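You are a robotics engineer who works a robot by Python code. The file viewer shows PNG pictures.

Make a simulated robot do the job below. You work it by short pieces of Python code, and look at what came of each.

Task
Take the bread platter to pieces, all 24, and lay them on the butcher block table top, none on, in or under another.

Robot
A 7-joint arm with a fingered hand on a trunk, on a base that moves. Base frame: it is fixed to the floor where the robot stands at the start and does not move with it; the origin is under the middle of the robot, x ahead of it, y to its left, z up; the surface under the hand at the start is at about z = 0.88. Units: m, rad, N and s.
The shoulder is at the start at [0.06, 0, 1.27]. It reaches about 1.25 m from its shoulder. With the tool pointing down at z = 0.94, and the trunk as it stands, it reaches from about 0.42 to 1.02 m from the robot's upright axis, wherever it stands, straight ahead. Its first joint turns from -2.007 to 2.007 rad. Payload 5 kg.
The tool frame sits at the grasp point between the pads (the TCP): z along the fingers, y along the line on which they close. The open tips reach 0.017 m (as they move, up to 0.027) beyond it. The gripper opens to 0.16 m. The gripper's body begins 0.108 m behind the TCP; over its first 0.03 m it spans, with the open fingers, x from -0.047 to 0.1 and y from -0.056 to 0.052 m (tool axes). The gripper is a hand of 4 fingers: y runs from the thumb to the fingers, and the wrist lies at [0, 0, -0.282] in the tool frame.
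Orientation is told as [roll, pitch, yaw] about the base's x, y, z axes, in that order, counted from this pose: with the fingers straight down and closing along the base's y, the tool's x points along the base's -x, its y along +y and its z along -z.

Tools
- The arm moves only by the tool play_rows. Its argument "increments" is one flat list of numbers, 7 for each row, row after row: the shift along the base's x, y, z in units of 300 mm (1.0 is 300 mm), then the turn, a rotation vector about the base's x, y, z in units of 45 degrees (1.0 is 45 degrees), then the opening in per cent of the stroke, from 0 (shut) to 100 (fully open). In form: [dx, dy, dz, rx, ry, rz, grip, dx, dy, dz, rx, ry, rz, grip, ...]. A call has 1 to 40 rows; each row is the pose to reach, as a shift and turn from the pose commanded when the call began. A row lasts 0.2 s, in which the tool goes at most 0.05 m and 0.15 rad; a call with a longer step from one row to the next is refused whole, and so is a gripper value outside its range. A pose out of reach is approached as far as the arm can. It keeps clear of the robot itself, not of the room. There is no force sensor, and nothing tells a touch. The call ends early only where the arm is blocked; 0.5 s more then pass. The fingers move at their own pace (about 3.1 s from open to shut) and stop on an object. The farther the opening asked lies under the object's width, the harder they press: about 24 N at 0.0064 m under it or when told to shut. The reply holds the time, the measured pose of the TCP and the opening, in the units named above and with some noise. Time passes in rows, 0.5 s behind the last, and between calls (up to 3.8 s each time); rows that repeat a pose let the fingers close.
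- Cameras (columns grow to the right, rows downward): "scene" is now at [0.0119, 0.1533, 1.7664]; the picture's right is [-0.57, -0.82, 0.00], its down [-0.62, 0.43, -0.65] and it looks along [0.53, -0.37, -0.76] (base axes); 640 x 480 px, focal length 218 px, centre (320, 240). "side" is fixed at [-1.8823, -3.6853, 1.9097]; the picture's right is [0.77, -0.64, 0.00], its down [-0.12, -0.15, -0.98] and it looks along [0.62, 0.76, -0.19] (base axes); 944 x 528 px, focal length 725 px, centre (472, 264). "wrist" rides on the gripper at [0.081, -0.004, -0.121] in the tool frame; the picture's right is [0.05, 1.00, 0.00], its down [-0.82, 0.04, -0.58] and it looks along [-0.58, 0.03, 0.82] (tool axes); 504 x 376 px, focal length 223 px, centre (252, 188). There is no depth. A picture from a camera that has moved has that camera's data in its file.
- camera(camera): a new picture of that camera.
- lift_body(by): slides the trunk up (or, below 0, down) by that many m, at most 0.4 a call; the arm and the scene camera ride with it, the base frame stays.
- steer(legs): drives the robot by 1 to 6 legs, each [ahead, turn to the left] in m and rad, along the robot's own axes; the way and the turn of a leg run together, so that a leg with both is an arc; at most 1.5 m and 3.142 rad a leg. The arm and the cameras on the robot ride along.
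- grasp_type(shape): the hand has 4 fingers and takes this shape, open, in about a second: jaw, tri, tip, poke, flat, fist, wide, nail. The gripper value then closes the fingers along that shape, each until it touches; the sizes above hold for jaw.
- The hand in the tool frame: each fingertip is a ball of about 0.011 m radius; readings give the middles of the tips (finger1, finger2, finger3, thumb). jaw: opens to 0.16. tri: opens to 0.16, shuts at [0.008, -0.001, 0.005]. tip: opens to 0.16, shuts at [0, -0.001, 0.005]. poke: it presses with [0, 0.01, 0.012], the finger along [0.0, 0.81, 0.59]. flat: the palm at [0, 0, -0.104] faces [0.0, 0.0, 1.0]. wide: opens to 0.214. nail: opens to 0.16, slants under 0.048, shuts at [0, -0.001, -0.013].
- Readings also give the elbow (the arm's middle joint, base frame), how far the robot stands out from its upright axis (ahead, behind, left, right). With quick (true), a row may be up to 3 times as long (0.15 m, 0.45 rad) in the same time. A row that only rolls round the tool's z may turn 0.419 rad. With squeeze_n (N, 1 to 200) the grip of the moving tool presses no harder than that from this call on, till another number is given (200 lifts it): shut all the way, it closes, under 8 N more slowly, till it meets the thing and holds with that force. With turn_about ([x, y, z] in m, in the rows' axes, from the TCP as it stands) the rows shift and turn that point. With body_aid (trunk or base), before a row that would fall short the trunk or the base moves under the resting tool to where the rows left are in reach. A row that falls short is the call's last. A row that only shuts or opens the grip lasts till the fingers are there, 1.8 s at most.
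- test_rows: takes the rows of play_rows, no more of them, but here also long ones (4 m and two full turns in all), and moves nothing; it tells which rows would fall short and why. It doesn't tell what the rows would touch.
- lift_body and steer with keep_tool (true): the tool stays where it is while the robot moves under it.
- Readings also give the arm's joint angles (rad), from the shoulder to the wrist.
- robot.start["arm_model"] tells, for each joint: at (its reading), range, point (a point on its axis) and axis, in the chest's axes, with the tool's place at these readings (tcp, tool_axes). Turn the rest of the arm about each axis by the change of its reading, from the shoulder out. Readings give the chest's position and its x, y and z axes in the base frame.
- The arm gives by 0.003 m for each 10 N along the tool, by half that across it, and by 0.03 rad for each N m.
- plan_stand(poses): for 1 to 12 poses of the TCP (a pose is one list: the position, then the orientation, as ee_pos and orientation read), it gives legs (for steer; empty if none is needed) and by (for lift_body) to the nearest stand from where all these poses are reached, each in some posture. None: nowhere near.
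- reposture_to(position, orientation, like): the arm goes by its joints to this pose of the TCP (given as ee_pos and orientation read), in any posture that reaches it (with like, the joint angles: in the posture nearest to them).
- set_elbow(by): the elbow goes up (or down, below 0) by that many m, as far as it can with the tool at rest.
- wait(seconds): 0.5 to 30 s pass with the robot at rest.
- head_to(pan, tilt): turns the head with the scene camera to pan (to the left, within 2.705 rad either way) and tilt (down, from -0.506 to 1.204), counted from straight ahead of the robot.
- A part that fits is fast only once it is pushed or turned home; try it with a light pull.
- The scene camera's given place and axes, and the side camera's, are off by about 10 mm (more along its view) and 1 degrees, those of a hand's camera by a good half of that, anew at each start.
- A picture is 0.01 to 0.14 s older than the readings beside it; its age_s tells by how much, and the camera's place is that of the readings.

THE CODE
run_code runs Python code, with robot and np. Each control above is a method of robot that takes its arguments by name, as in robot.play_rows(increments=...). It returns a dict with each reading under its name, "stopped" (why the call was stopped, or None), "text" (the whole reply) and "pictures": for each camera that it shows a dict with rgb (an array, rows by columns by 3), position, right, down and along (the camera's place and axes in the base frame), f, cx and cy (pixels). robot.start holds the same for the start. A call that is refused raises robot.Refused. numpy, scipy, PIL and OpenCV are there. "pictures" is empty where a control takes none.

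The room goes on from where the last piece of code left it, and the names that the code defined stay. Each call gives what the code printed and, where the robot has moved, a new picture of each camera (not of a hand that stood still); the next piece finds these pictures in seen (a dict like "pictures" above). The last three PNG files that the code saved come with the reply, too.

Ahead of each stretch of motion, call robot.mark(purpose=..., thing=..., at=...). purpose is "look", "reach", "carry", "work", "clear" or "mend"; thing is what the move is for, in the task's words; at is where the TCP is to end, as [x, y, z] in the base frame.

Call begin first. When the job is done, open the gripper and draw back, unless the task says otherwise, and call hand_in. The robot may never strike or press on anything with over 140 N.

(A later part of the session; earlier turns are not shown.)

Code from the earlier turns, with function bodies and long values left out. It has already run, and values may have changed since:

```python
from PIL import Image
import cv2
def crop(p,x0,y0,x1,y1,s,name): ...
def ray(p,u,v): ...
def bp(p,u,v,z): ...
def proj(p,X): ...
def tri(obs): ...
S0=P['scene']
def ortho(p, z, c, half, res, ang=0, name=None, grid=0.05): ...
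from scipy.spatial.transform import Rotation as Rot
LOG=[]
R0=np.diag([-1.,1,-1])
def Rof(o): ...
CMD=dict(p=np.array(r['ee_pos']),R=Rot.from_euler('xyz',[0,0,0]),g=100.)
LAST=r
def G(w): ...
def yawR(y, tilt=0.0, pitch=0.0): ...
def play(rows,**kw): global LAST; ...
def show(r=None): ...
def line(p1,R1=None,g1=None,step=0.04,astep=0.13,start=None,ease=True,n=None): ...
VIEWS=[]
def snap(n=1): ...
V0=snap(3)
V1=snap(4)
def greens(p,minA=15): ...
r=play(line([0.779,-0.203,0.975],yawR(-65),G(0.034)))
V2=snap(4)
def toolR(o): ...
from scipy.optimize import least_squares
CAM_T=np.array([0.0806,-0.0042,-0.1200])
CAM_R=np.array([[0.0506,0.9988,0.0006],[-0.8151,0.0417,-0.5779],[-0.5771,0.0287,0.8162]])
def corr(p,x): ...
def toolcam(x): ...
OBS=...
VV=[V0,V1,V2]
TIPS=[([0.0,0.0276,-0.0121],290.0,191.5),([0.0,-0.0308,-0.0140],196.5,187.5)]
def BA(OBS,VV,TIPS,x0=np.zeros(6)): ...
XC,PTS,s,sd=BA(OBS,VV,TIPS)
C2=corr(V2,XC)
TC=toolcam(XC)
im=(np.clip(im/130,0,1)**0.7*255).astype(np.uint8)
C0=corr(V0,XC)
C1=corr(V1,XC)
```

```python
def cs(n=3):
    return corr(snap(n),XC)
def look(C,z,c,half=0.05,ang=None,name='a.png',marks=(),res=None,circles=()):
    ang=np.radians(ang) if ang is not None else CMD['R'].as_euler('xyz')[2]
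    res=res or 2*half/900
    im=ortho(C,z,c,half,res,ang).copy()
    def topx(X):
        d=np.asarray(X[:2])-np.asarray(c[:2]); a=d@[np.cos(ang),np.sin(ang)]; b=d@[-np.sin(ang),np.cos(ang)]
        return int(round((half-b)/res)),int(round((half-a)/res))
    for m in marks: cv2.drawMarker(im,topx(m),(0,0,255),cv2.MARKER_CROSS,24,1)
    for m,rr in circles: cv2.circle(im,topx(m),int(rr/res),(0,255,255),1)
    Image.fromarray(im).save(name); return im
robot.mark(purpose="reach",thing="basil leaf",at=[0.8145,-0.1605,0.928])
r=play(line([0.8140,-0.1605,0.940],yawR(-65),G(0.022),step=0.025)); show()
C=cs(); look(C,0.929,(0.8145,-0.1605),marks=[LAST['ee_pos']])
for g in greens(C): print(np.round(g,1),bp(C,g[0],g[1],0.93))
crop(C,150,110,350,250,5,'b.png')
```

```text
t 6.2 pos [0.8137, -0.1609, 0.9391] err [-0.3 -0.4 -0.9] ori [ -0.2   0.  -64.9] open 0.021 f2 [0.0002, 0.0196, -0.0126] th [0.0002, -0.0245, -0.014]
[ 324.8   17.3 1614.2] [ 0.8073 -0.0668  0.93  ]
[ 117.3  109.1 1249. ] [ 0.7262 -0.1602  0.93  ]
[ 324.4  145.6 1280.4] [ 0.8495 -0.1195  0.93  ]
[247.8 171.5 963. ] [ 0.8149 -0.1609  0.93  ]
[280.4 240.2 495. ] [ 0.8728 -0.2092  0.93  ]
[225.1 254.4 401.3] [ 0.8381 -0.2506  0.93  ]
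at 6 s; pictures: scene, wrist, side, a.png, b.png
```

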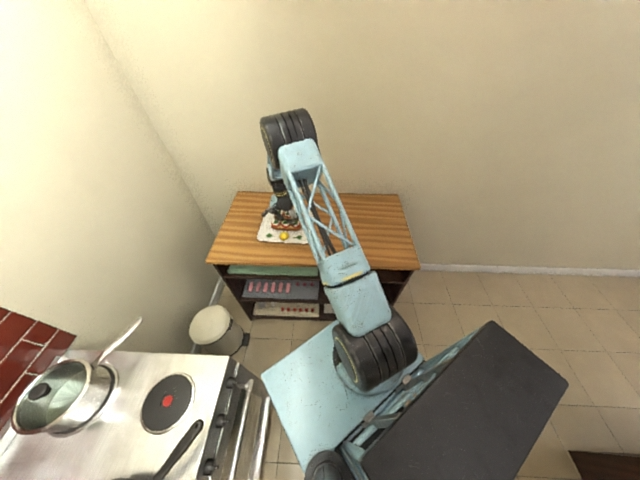

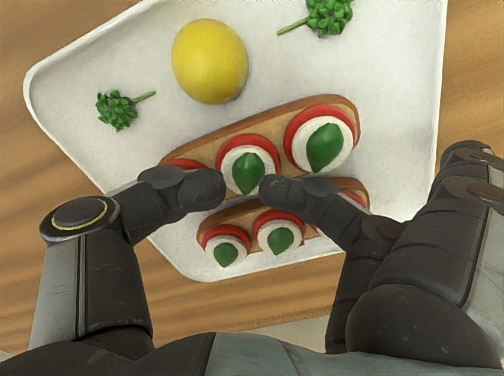

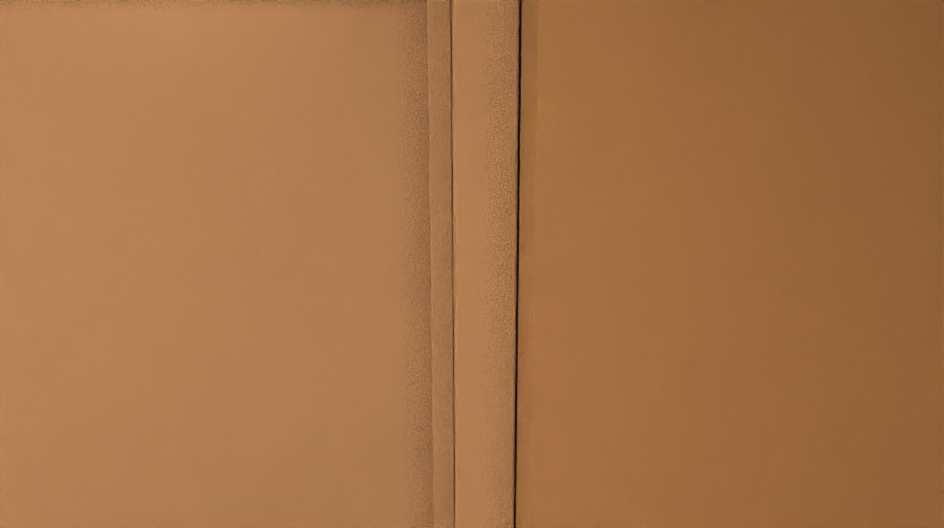

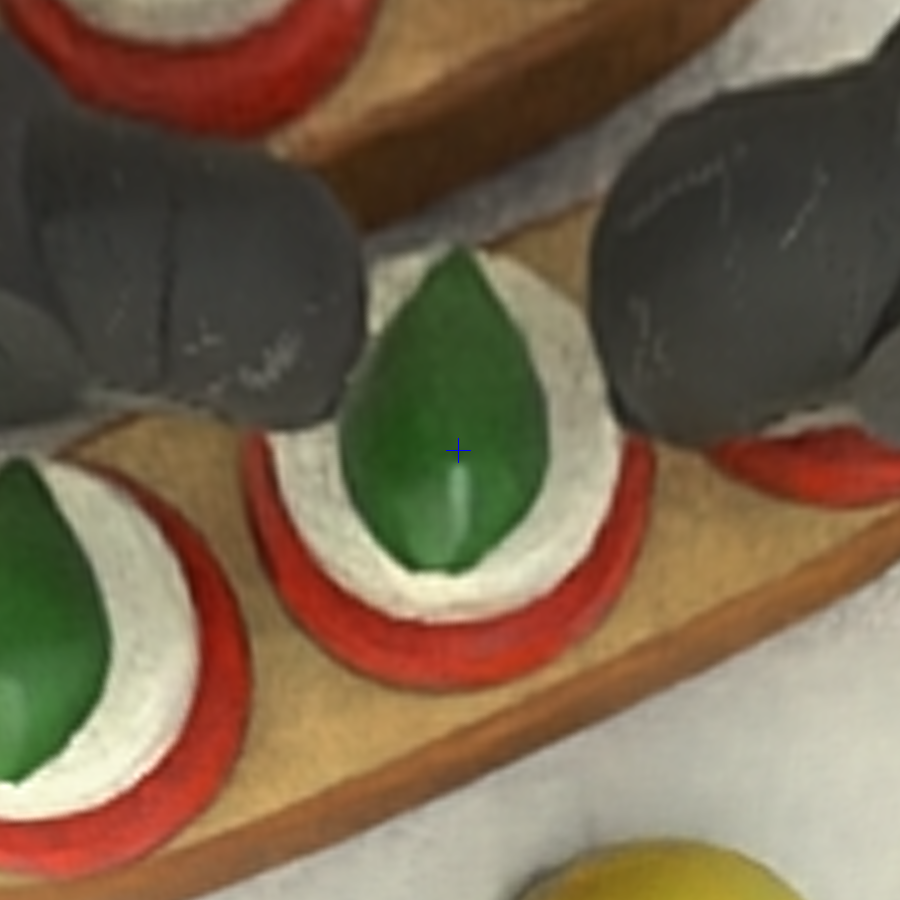

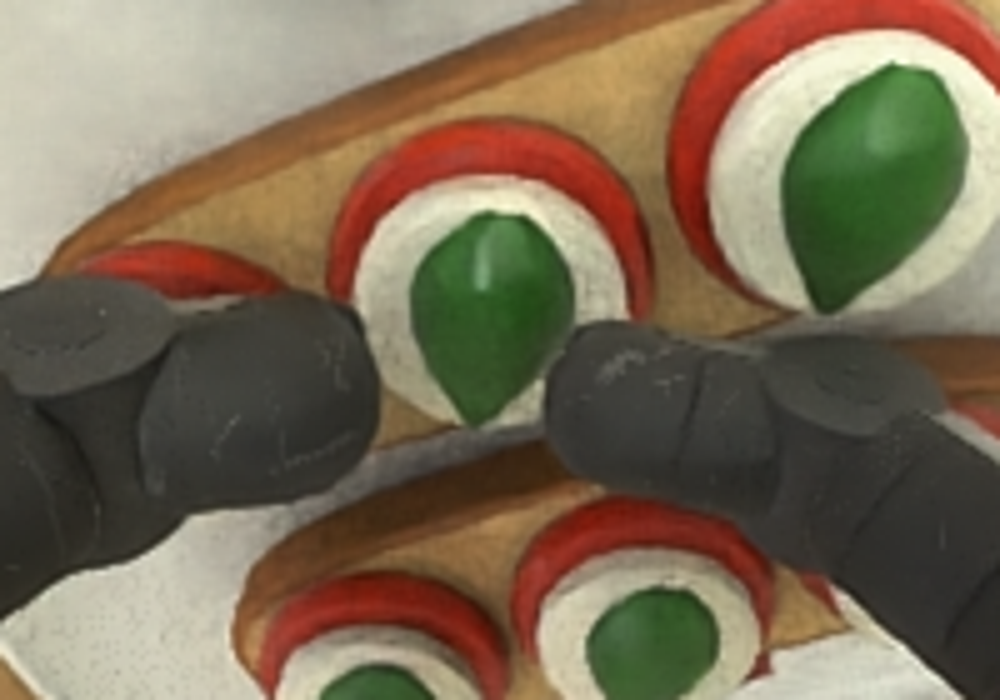

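```python
for z in (0.932,0.929,0.9265):
    r=play(line([0.8155,-0.1587,z],step=0.01)); show()
    print(r['fingertips'][0],r['fingertips'][2])
    e=r['ee_pos'][2]-z
    if r['fingertips'][1][2]<-0.0142 or e>0.0015: break
C=cs(); look(C,0.929,(0.8145,-0.1605),marks=[LAST['ee_pos']])
crop(C,150,110,350,250,5,'b.png')
```

```text
t 6.9 pos [0.8162, -0.1578, 0.9313] err [ 0.7  0.9 -0.7] ori [ -0.1   0.  -64.9] open 0.0208 f2 [0.0004, 0.0205, -0.0118] th [0.0002, -0.0245, -0.014]
[0.0293, 0.1243, -0.0139] [-0.0307, 0.124, -0.0149]
t 7.3 pos [0.8149, -0.1585, 0.929] err [-0.6  0.2  0. ] ori [ -0.1   0.  -64.9] open 0.0208 f2 [0.0004, 0.0205, -0.0118] th [0.0002, -0.0245, -0.014]
[0.0293, 0.1243, -0.0139] [-0.0307, 0.124, -0.0149]
t 7.8 pos [0.8174, -0.1576, 0.927] err [1.9 1.1 0.5] ori [ -0.1   0.  -64.9] open 0.021 f2 [0.0004, 0.0205, -0.0118] th [0.0002, -0.0245, -0.014]
[0.0293, 0.1243, -0.0139] [-0.0307, 0.124, -0.0149]
at 8 s; pictures: scene, wrist, side, a.png, b.png
```

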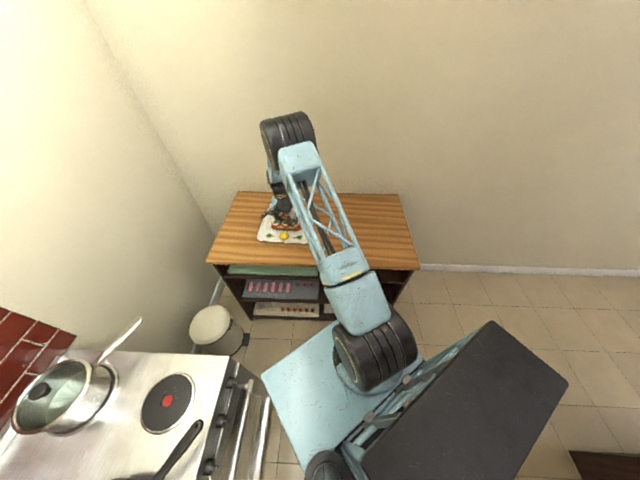

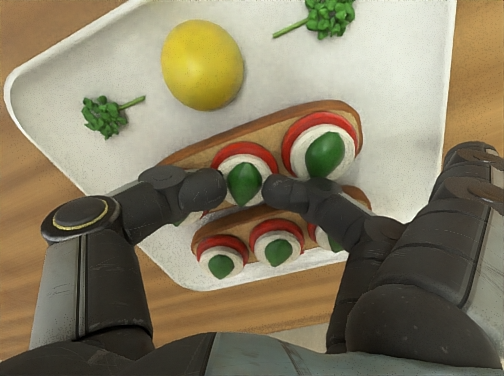

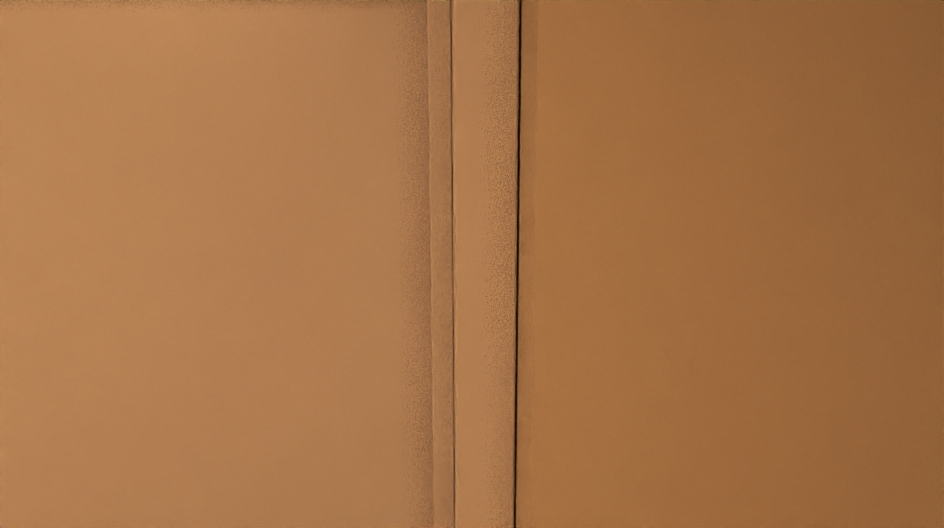

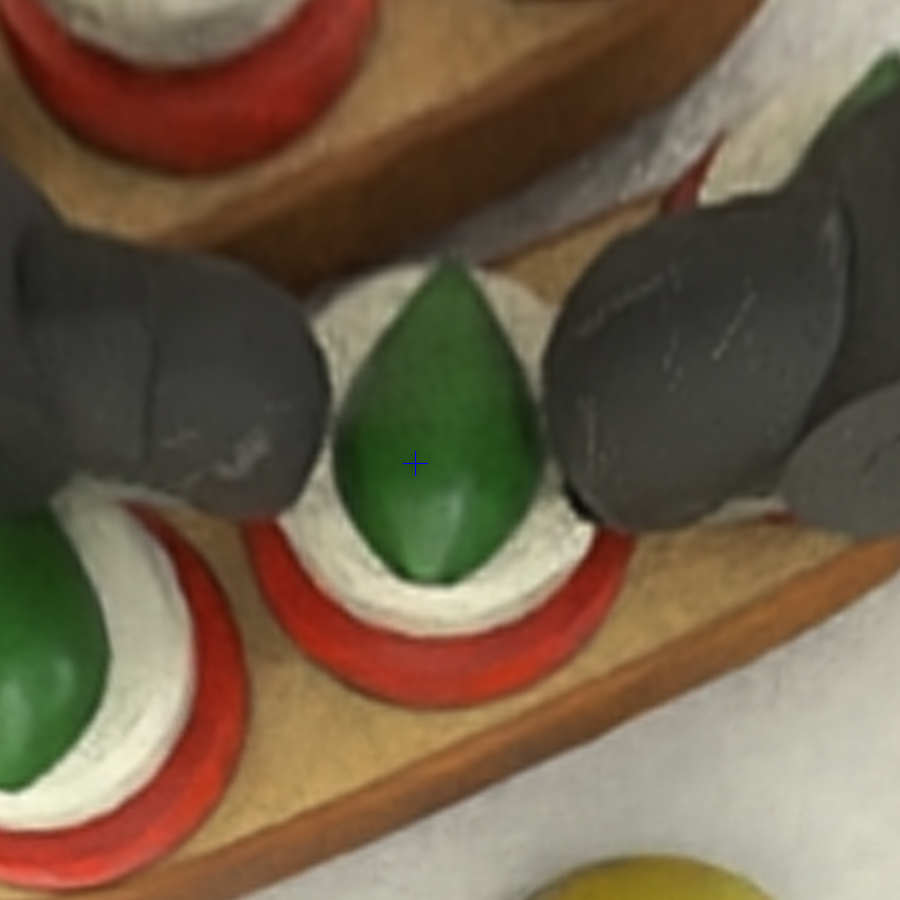

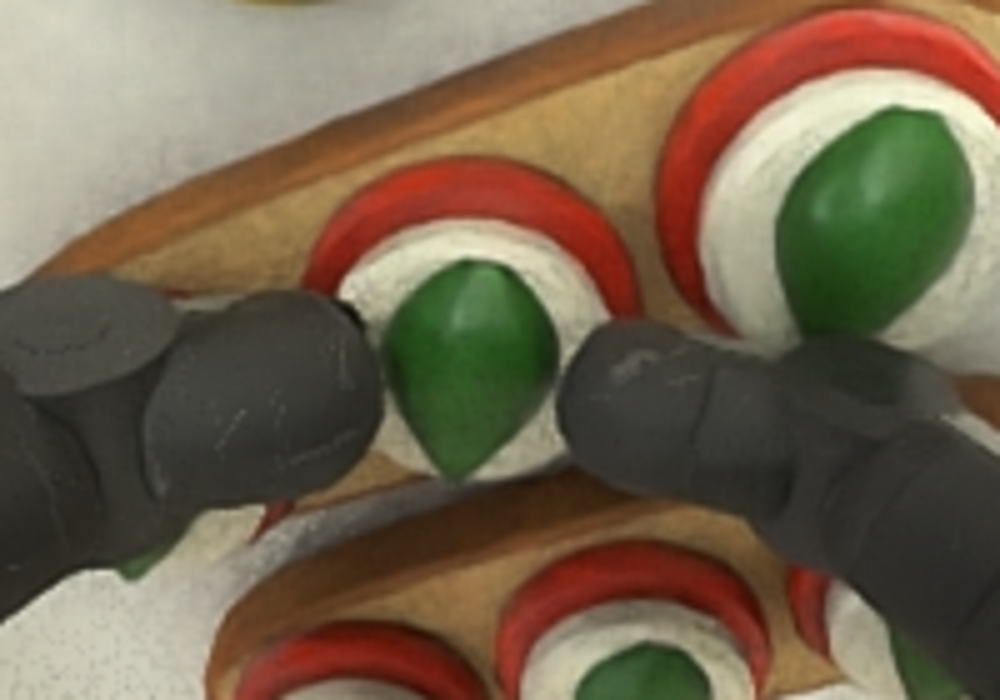

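```python
def tcp_from(p):
    A=np.array([p['right'],p['down'],p['along']]); Rt=A.T@CAM_R
    return p['position']-Rt@CAM_T, np.degrees(Rot.from_matrix(Rt@R0).as_euler('xyz'))
print([tcp_from(robot.camera(camera='wrist')['pictures']['wrist'])[0] for i in range(4)])
Cprev=C
r=play(line([0.8155,-0.1587,0.9243],step=0.01)); show()
C=cs(); print(tcp_from(VIEWS[-1]))
crop(C,150,110,350,250,5,'b.png')
for CC in (Cprev,C):
    print([ (np.round(g[:2],1),bp(CC,g[0],g[1],0.93)[:2]) for g in greens(CC)])
```

```text
[array([ 0.8166, -0.157 ,  0.9265]), array([ 0.8166, -0.157 ,  0.9265]), array([ 0.8166, -0.157 ,  0.9265]), array([ 0.8166, -0.157 ,  0.9265])]
t 9.2 pos [0.8156, -0.1575, 0.9272] err [0.1 1.2 2.9] ori [  0.    0.  -64.9] open 0.0227 f2 [0.0004, 0.0205, -0.0118] th [-0.0003, -0.0228, -0.0143]
(array([ 0.8166, -0.1571,  0.926 ]), array([  0.0637,  -0.0795, -64.7455]))
[(array([324.6,  18.3]), array([ 0.8068, -0.0662])), (array([105.1, 114.9]), array([ 0.7282, -0.1569])), (array([324.7, 154. ]), array([ 0.8488, -0.1178])), (array([243.9, 181.8]), array([ 0.8151, -0.1592])), (array([335.3, 245.9]), array([ 0.9092, -0.1788])), (array([277.7, 251.8]), array([ 0.8721, -0.2078])), (array([220.5, 265.9]), array([ 0.838 , -0.2486]))]
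[(array([325. ,  18.2]), array([ 0.8068, -0.0658])), (array([104.4, 115.2]), array([ 0.7284, -0.1561])), (array([325.5, 154.2]), array([ 0.8487, -0.1169])), (array([244.4, 182.3]), array([ 0.8153, -0.1583])), (array([335.8, 246.2]), array([ 0.9089, -0.1777])), (array([277.9, 252.2]), array([ 0.8718, -0.2068])), (array([220.6, 266.5]), array([ 0.8379, -0.2476]))]
at 9 s; pictures: scene, wrist, side, b.png
```

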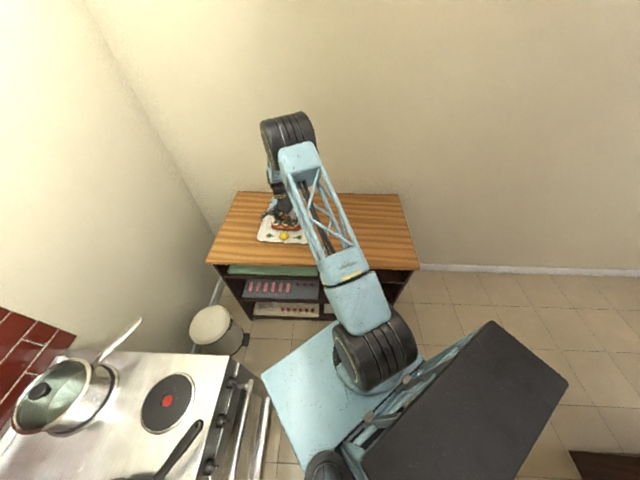

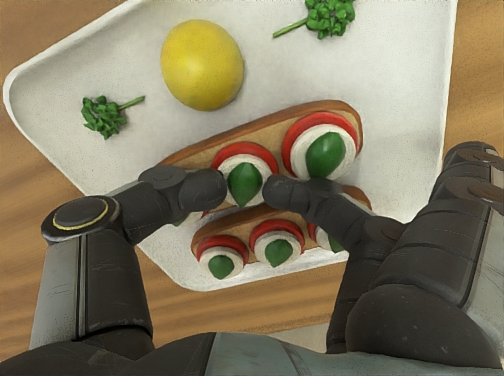

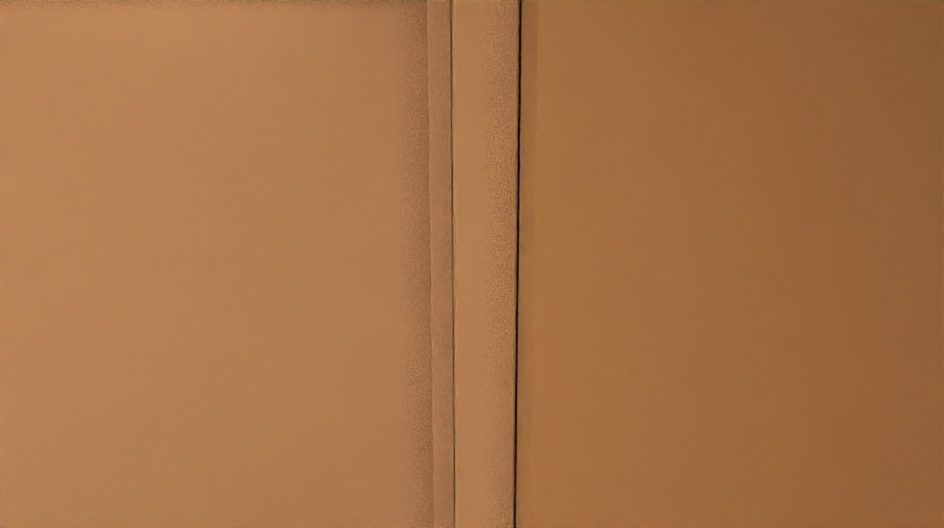

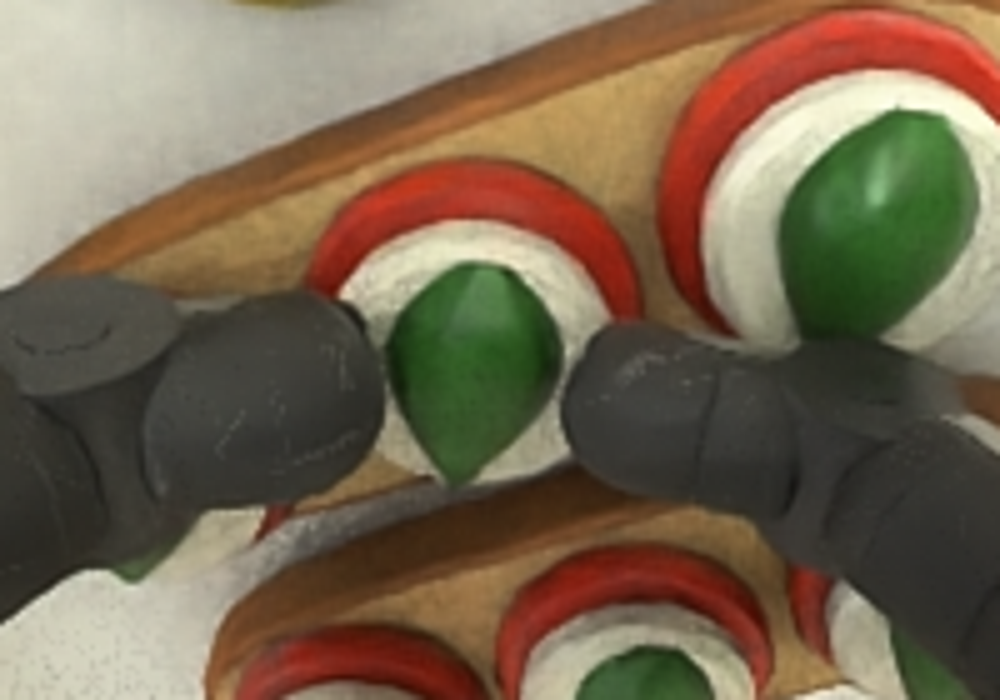

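```python
robot.mark(purpose="reach",thing="basil leaf",at=[0.8155,-0.1587,0.9253])
p=np.array([0.8155,-0.1587,0.9253])
r=play([(p,CMD['R'],CMD['g']),(p,CMD['R'],0)],squeeze_n=5); show()
C=cs(1); print(tcp_from(VIEWS[-1])); crop(C,150,110,350,250,5,'a.png')
```

```text
t 10.1 pos [0.8155, -0.1569, 0.9281] err [0.  1.8 2.8] ori [ -0.1   0.  -64.9] open 0.0161 f2 [0.0003, 0.019, -0.0117] th [-0.0002, -0.0214, -0.0136]
(array([ 0.8169, -0.157 ,  0.9268]), array([  0.0396,  -0.0679, -64.7391]))
at 10 s; pictures: scene, wrist, side, a.png
```

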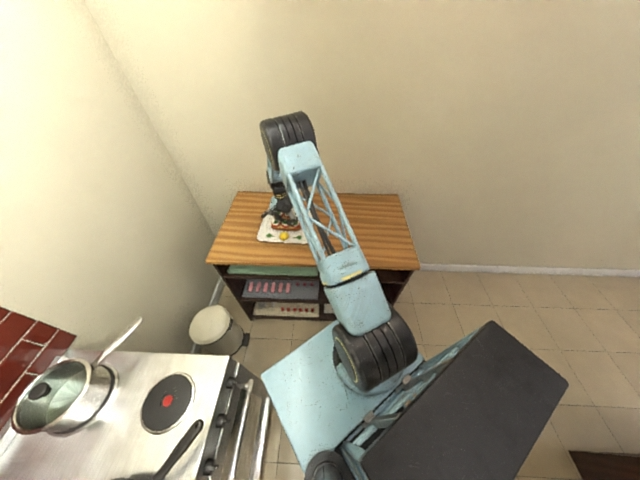

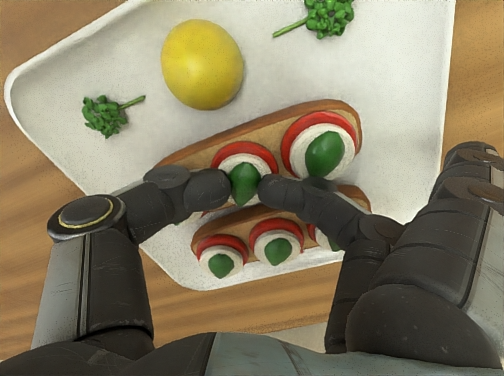

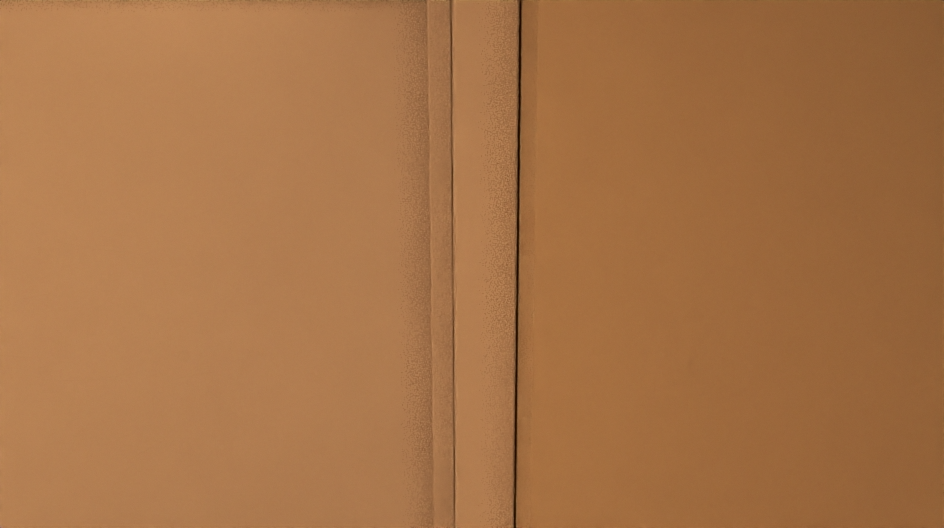

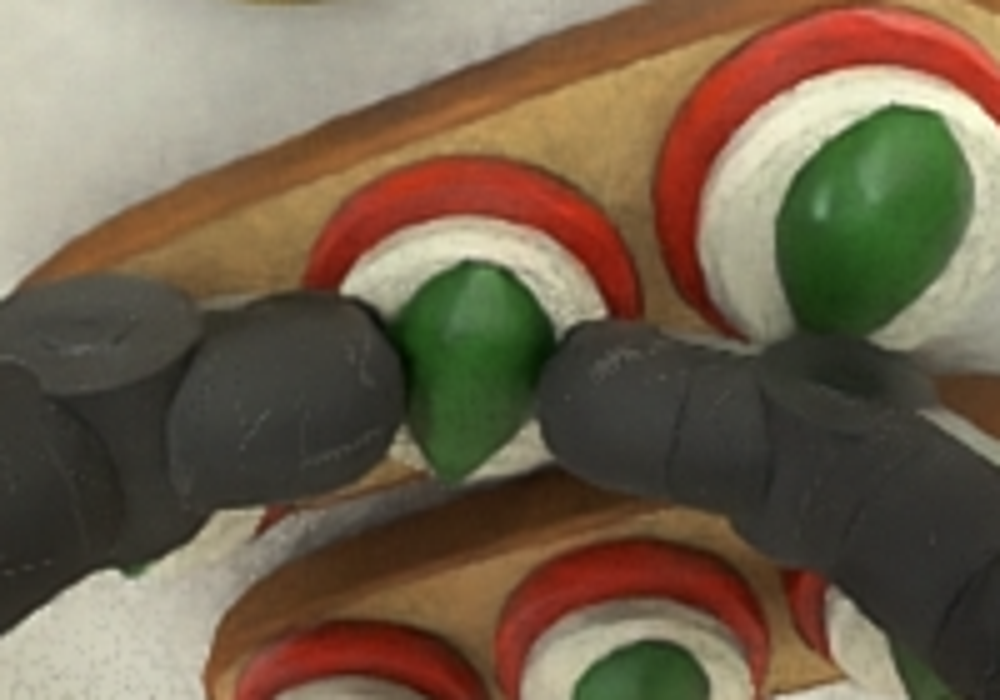

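```python
A_=np.radians(-37.3); EA=np.array([np.cos(A_),np.sin(A_)]); EB=np.array([np.sin(A_),-np.cos(A_)]); O_=np.array([0.846,0.269])
def T(a,b): return O_+a*EA+b*EB
def Tinv(p): d=np.asarray(p[:2])-O_; return np.array([d@EA,d@EB])
print(T(0.08,0.60),Tinv([0.815,-0.175]),Tinv(bp(S0,195+1125/5,170+495/5,0.88)))
robot.mark(purpose="carry",thing="basil leaf",at=[*T(0.08,0.6),0.882])
r=play(line(CMD['p']+[0,0,0.032],step=0.008,ease=False)); show()
C=cs(1); print(tcp_from(VIEWS[-1])); crop(C,150,110,350,250,5,'a.png')
```

```text
[ 0.546  -0.2568] [0.2444 0.372 ] [0.0047 1.0524]
t 11.4 pos [0.8166, -0.1586, 0.9582] err [1.1 0.1 0.9] ori [ -0.1   0.  -64.9] open 0.0131 f2 [0.0003, 0.0166, -0.0119] th [0.0002, -0.0205, -0.0144]
(array([ 0.8161, -0.1587,  0.9574]), array([  0.0318,   0.0332, -64.7502]))
at 11 s; pictures: scene, wrist, side, a.png
```

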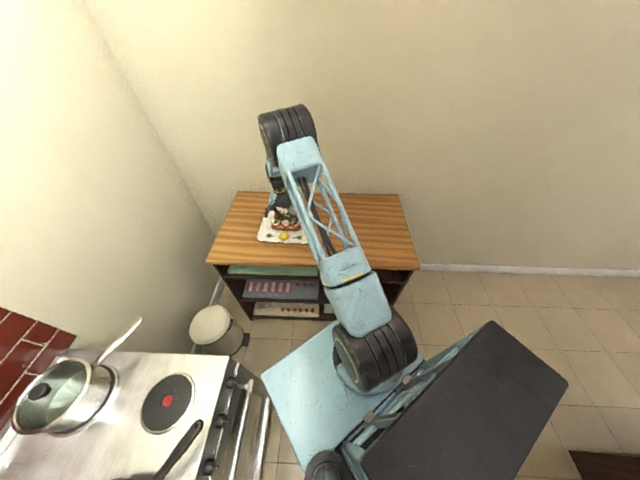

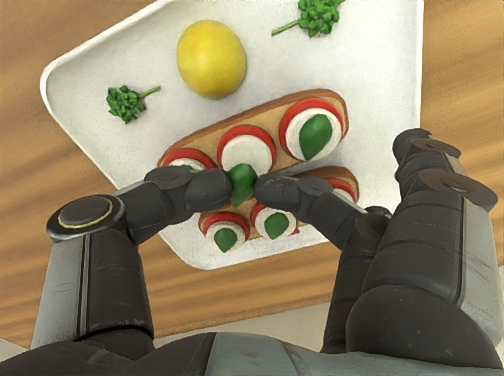

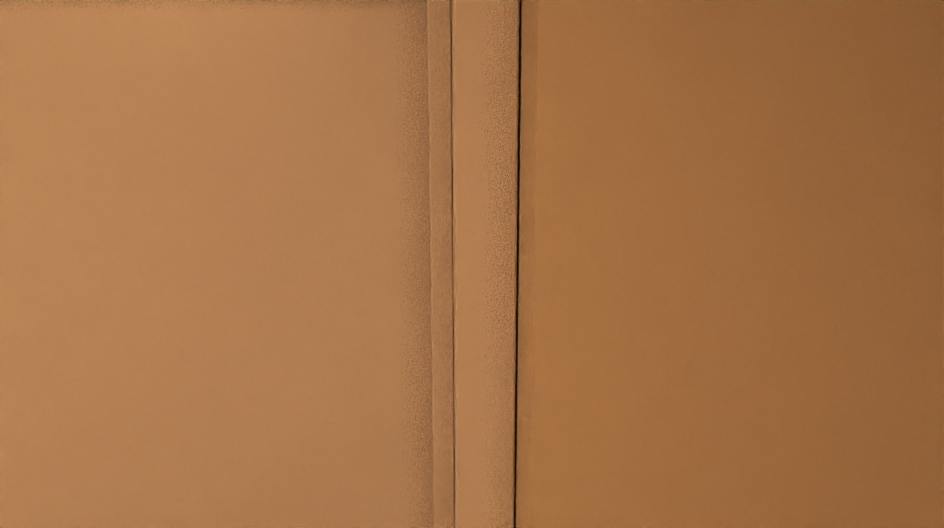

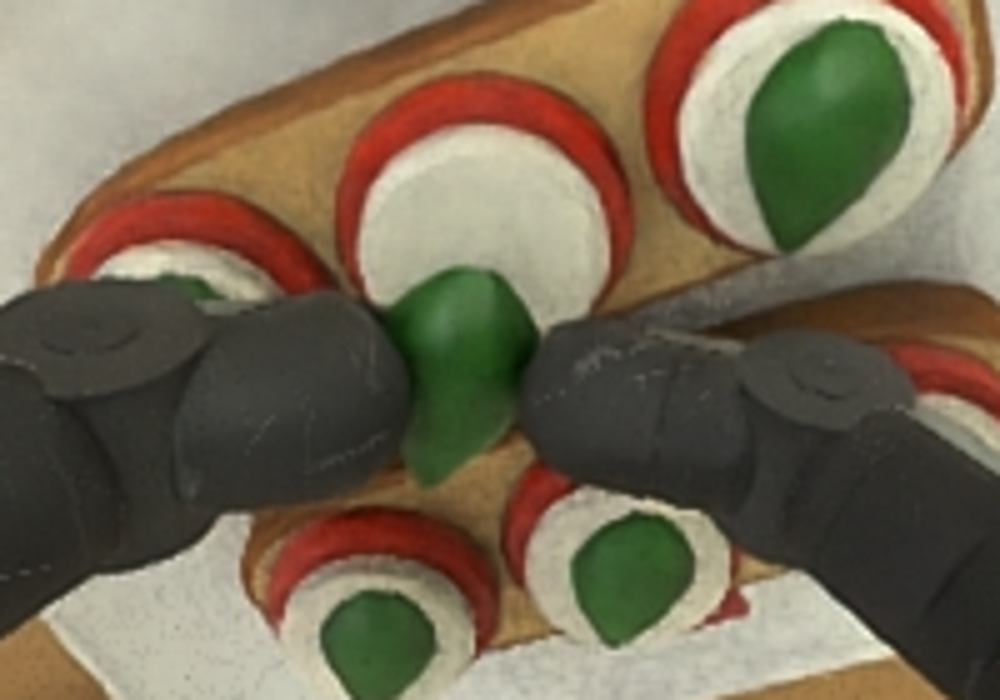

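```python
for l in LOG[-4:]: print(l['time'],l['opening'],l['fingertips'])
print(LAST['text'])
C=cs(1); crop(C,0,0,504,376,2,'a.png')
```

```text
7.8 0.021 [[0.0293, 0.1243, -0.0139], [0.0004, 0.0205, -0.0118], [-0.0307, 0.124, -0.0149], [0.0002, -0.0245, -0.014]]
9.2 0.0227 [[0.0293, 0.1243, -0.0139], [0.0004, 0.0205, -0.0118], [-0.0307, 0.124, -0.0149], [-0.0003, -0.0228, -0.0143]]
10.1 0.0161 [[0.0293, 0.1243, -0.0139], [0.0003, 0.019, -0.0117], [-0.0307, 0.124, -0.0149], [-0.0002, -0.0214, -0.0136]]
11.4 0.0131 [[0.0302, 0.1005, 0.0014], [0.0003, 0.0166, -0.0119], [-0.0303, 0.1011, 0.0009], [0.0002, -0.0205, -0.0144]]
time: 11.4
ee_pos: [0.8166, -0.1586, 0.9582]
orientation: [-0.002, 0.0, -1.132]
opening: 0.0131
shape: nail
fingertips: [[0.0302, 0.1005, 0.0014], [0.0003, 0.0166, -0.0119], [-0.0303, 0.1011, 0.0009], [0.0002, -0.0205, -0.0144]]
joint angles: [0.145, 0.916, -0.096, 1.461, 0.108, 0.771, -0.721]
elbow: [0.4762, -0.0639, 1.5395]
joints allow a turn about the tool's z of: [4.363, -2.967]
trunk travel left (down, up): [-0.625, 0.365]
robot x, y, heading: [0.0021, 0.0004, 0.002]
stands out: [0.937, 0.31, 0.35, 0.35]
chest position: [0.0007, -0.0005, 1.2696]
chest axes: [[1.0, 0.0, -0.0001], [0.0, 1.0, 0.0], [0.0001, 0.0, 1.0]]
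head pan, tilt: [-0.607, 0.86]
at 11 s; pictures: a.png
```

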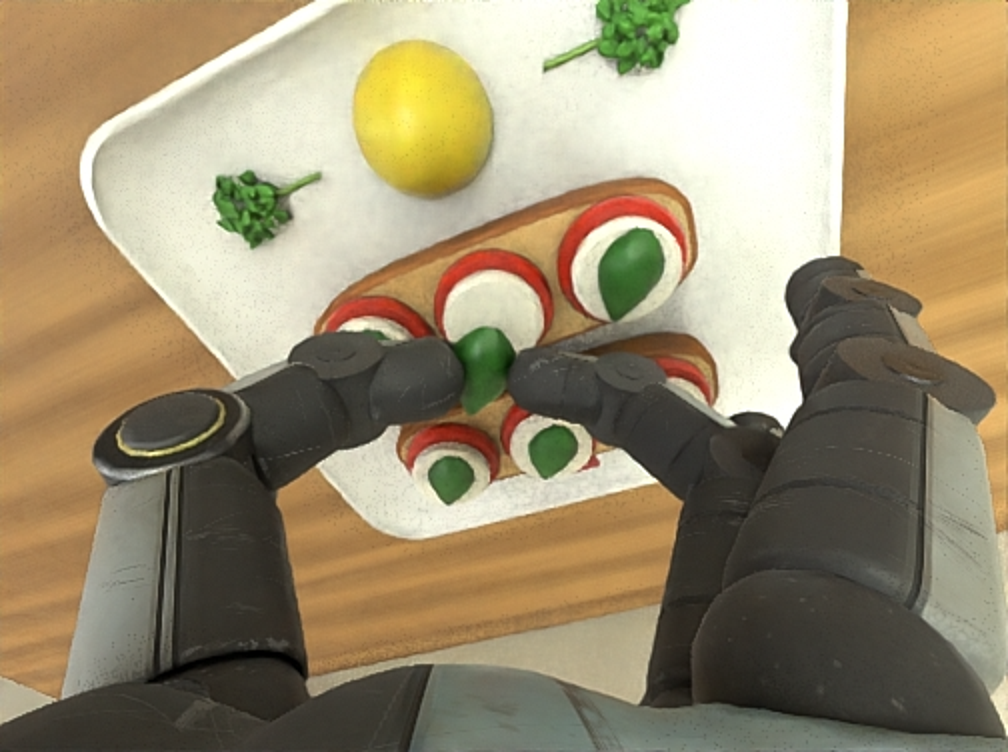

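```python
def smooth_path(wps,R1,g1=None,rad=0.03,vmax=0.044,v0=0.015,v1=0.012,acc=0.014,rot=(0.05,0.9),gspan=(0.1,0.7),astep=0.135,start=None):
    p0,Ra,g0=start or (CMD['p'],CMD['R'],CMD['g']); g1=g0 if g1 is None else g1
    W=[np.array(p0,float)]+[np.array(w,float) for w in wps]
    W=[W[0]]+[w for a,w in zip(W[:-1],W[1:]) if np.linalg.norm(w-a)>1e-5]
    pts=[W[0]]
    for i in range(1,len(W)-1):
        a,b,c=W[i-1],W[i],W[i+1]
        la,lc=np.linalg.norm(b-a),np.linalg.norm(c-b)
        ra=min(rad,la*(0.7 if i==1 else 0.5)); rc=min(rad,lc*(0.7 if i==len(W)-2 else 0.5))
        s_,e_=b+(a-b)*ra/la,b+(c-b)*rc/lc
        for t in np.linspace(0,1,20): pts.append((1-t)**2*s_+2*t*(1-t)*b+t*t*e_)
    pts.append(W[-1]); pts=np.array(pts)
    s=np.r_[0,np.cumsum(np.linalg.norm(np.diff(pts,axis=0),axis=1))]; L=s[-1]
    ss=np.linspace(0,L,600); Pp=np.stack([np.interp(ss,s,pts[:,k]) for k in range(3)],1)
    rv=(R1*Ra.inv()).as_rotvec(); ang=np.linalg.norm(rv)
    def ramp(x,a,b):
        t=np.clip((x-a)/(b-a),0,1); return t-0.35*np.sin(2*np.pi*t)/(2*np.pi)
    fr=ramp(ss/L,*rot); fg=np.clip((ss/L-gspan[0])/(gspan[1]-gspan[0]),0,1)
    v=np.minimum(vmax,np.minimum(np.sqrt(v0**2+2*acc*ss),np.sqrt(v1**2+2*acc*(L-ss))))
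    ds=np.diff(ss); dt=np.maximum(ds/(0.5*(v[1:]+v[:-1])),np.diff(fr)*ang/astep)
    tt=np.r_[0,np.cumsum(dt)]; n=int(np.ceil(tt[-1])); rows=[]
    for t in np.arange(1,n+1)/n*tt[-1]:
        x=np.interp(t,tt,ss)
        rows.append((np.array([np.interp(x,ss,Pp[:,k]) for k in range(3)]),Rot.from_rotvec(rv*np.interp(x,ss,fr))*Ra,g0+(g1-g0)*np.interp(x,ss,fg)))
    return rows
def P3(xy,z): return np.array([xy[0],xy[1],z])
def state():
    C=cs(1); t,o=tcp_from(VIEWS[-1]); print('tcp',t,'err',np.round((t-CMD['p'])*1000,1),'ori',np.round(o,1),'open',LAST['opening'],'idle',LAST['fingertips'][0],'f',LAST['fingertips'][1],'th',LAST['fingertips'][3]); return C
YP=-127.3
dst=T(0.07,0.60)
rows=smooth_path([P3(dst,0.96),P3(dst,0.897)],yawR(YP,9),rad=0.06,rot=(0.0,0.8)); print(len(rows))
r=play(rows); C=state(); crop(C,0,0,504,376,2,'a.png')
```

```text
12
tcp [ 0.5358 -0.2513  0.8974] err [-2.3 -0.6  0.4] ori [   8.8   -0.1 -127. ] open 0.0121 idle [0.0296, 0.1001, 0.0017] f [0.0003, 0.0166, -0.0119] th [0.0006, -0.0204, -0.0133]
at 14 s; pictures: scene, wrist, side, a.png
```

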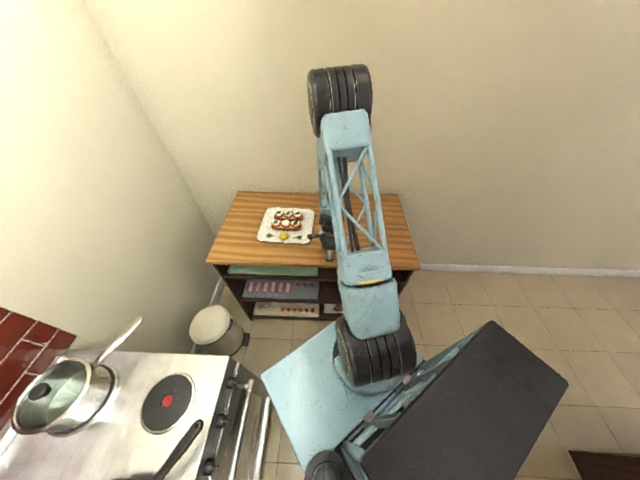

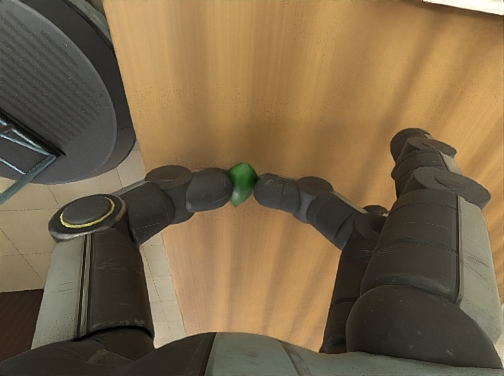

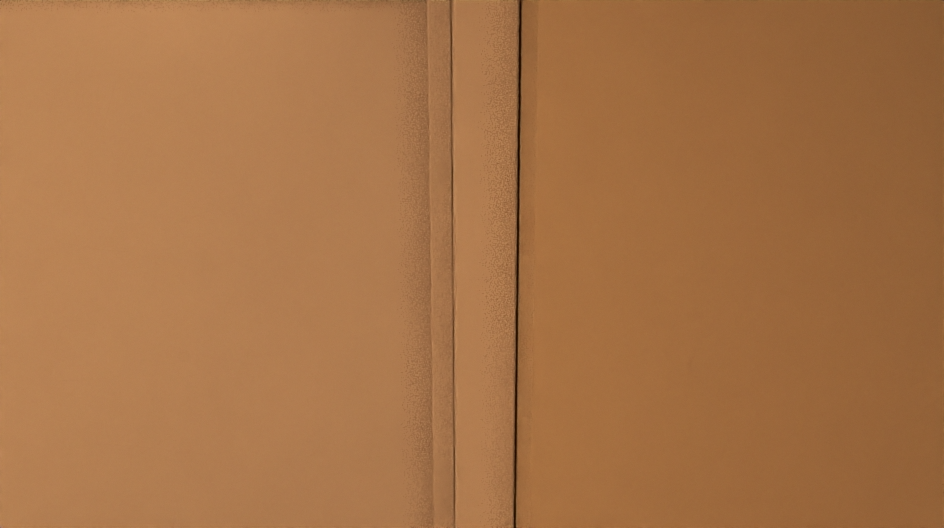

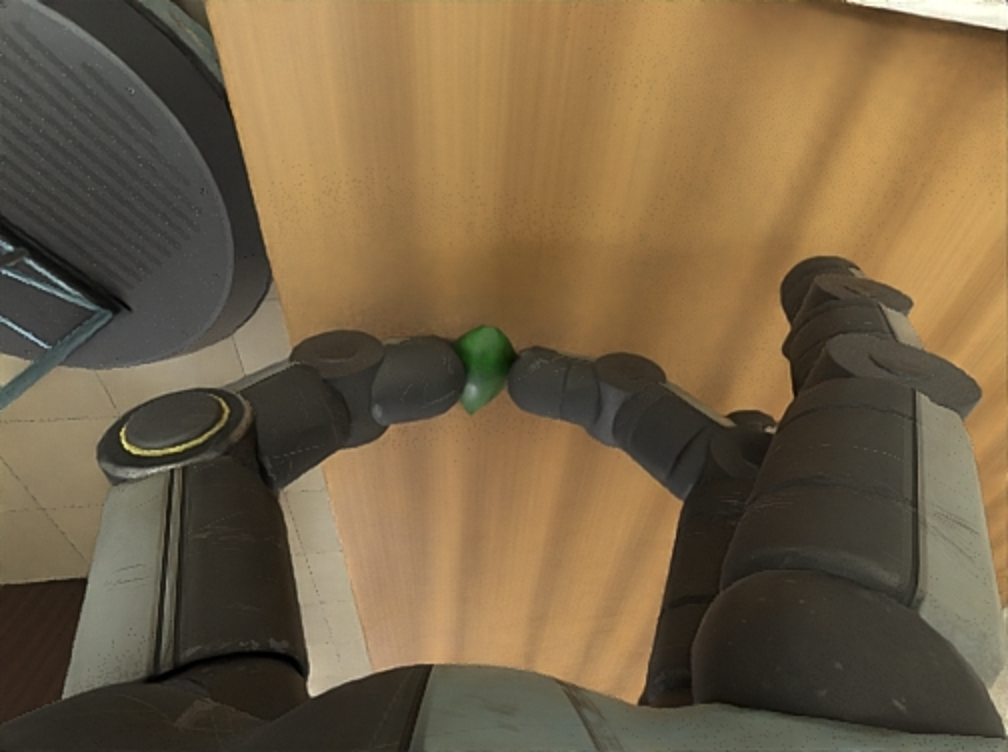

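```python
for z in (0.87,0.88,0.89):
    print(z,[Tinv(bp(C0,u,v,z)) for u,v in [(283.5,0),(412,156)]],[Tinv(bp(C,u,v,z)) for u,v in [(102,0),(185,332)]])
for z in (0.887,0.8835):
    r=play(line(P3(dst,z),step=0.01)); C=state()
    if tcp_from(VIEWS[-1])[0][2]-z>0.001: break
crop(C,100,100,460,260,3,'a.png')
```

```text
0.87 [array([-0.0014,  0.3947]), array([ 0.0011, -0.0196])] [array([-0.004 ,  0.5136]), array([-0.0031,  0.8755])]
0.88 [array([0.    , 0.3949]), array([ 0.0024, -0.0104])] [array([-0.0005,  0.5141]), array([0.0003, 0.8521])]
0.89 [array([0.0014, 0.395 ]), array([ 0.0037, -0.0012])] [array([0.003 , 0.5147]), array([0.0037, 0.8288])]
tcp [ 0.5387 -0.251   0.8874] err [ 0.6 -0.3  0.4] ori [   9.1   -0.  -127.4] open 0.0121 idle [0.0296, 0.1001, 0.0017] f [0.0003, 0.0166, -0.0119] th [0.0006, -0.0204, -0.0133]
tcp [ 0.5392 -0.2515  0.8851] err [ 1.1 -0.8  1.6] ori [   9.2   -0.1 -127.2] open 0.0121 idle [0.0296, 0.1001, 0.0017] f [0.0003, 0.0166, -0.0119] th [0.0006, -0.0204, -0.0133]
at 16 s; pictures: scene, wrist, side, a.png
```

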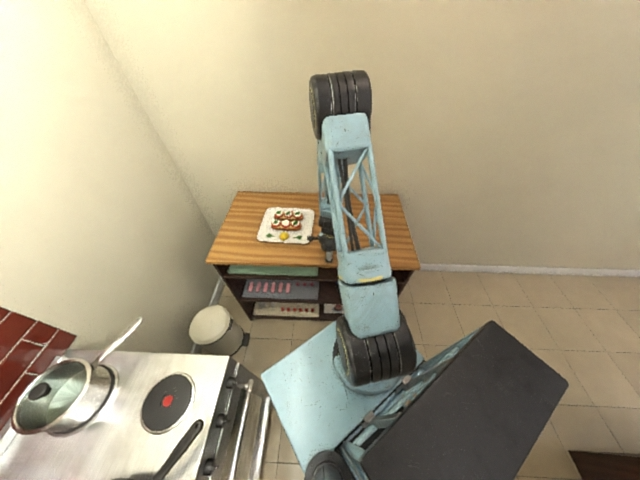

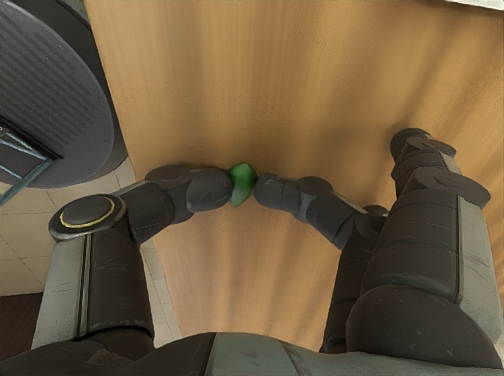

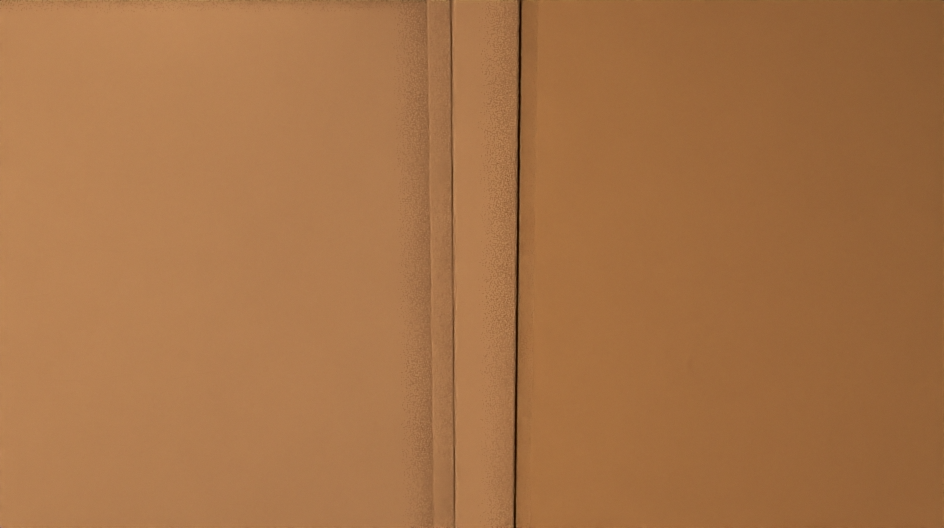

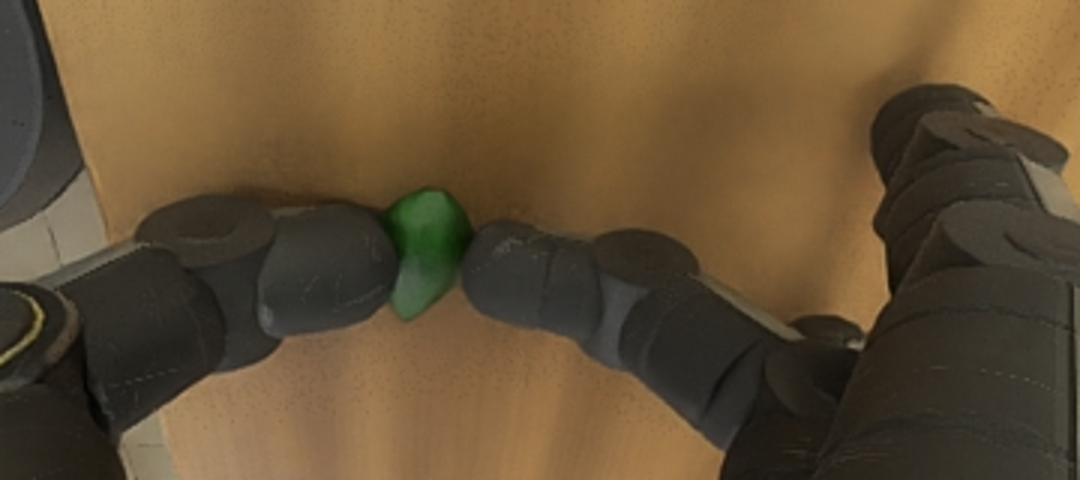

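```python
robot.mark(purpose="clear",thing="basil leaf",at=[*dst,0.90])
r=play([(P3(dst,0.8865),CMD['R'],G(0.02)),(P3(dst,0.888),CMD['R'],G(0.028)),(P3(dst,0.889),CMD['R'],G(0.028))]); C=state()
crop(C,100,100,460,260,3,'a.png')
```

```text
tcp [ 0.5392 -0.2506  0.8897] err [1.1 0.1 0.7] ori [   9.    -0.  -127.3] open 0.0218 idle [0.03, 0.1052, -0.0004] f [0.0002, 0.0224, -0.0116] th [-0.0003, -0.0257, -0.0133]
at 17 s; pictures: scene, wrist, side, a.png
```

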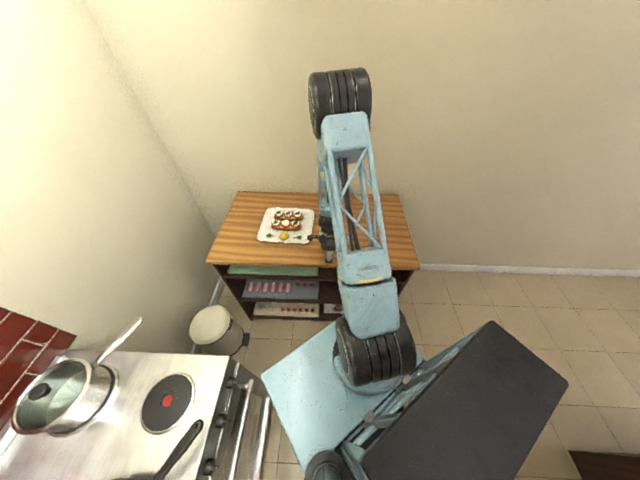

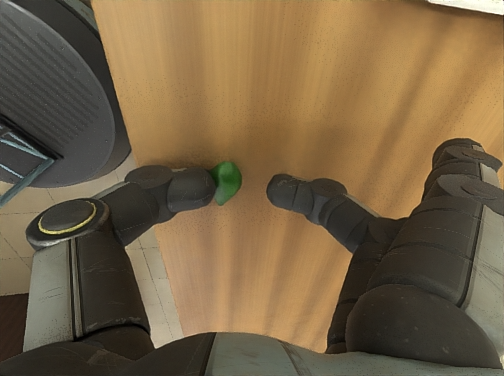

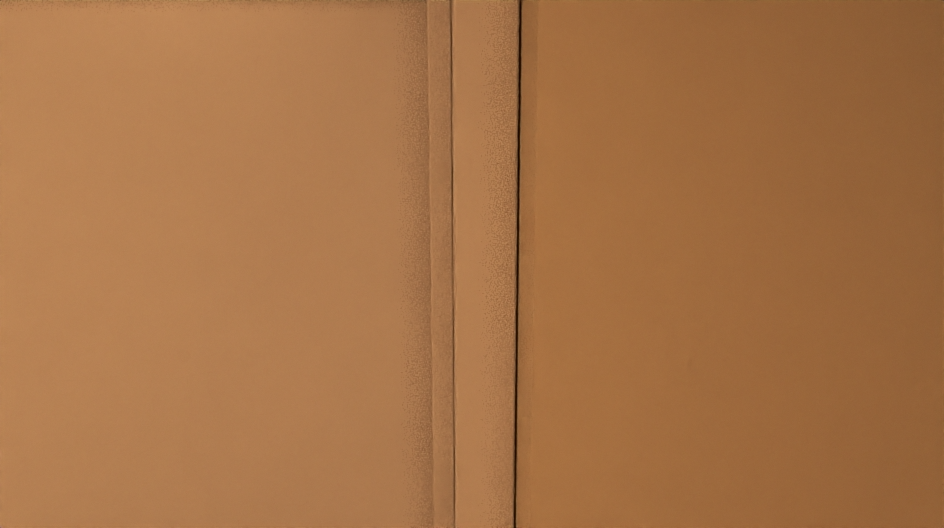

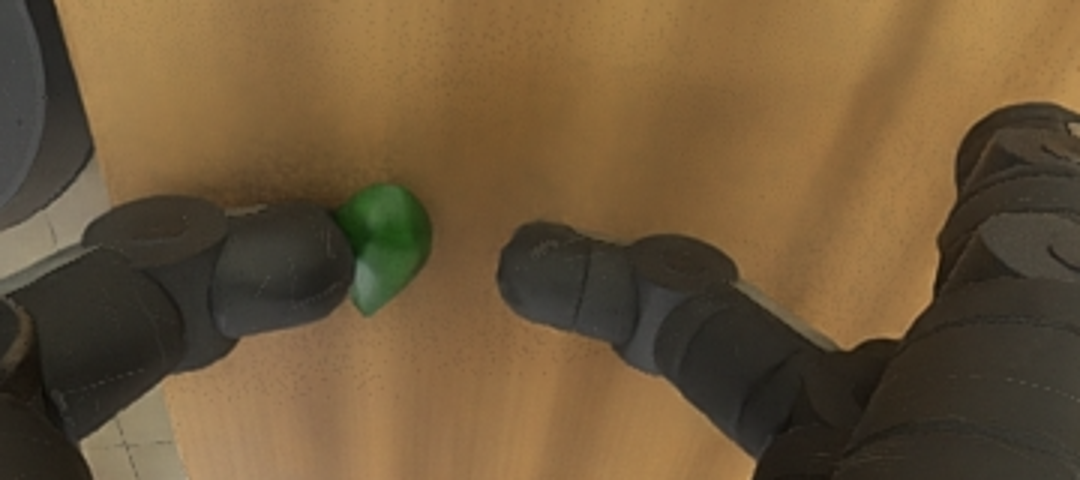

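```python
r=play(smooth_path([P3(dst-0.008*EA,0.893),P3(dst-0.004*EA,0.925)],CMD['R'],G(0.028),rad=0.01,v0=0.005)); C=state()
crop(C,100,100,460,260,3,'a.png')
for g in greens(C): print(np.round(g,1),Tinv(bp(C,g[0],g[1],0.885)))
```

```text
tcp [ 0.5364 -0.246   0.9247] err [ 1.5  2.3 -0.3] ori [   9.1    0.  -127.2] open 0.0281 idle [0.0295, 0.1236, -0.0154] f [0.0004, 0.0252, -0.012] th [-0.0001, -0.0266, -0.0133]
[233.1 181.3 768.7] [0.06   0.6253]
at 19 s; pictures: scene, wrist, side, a.png
```

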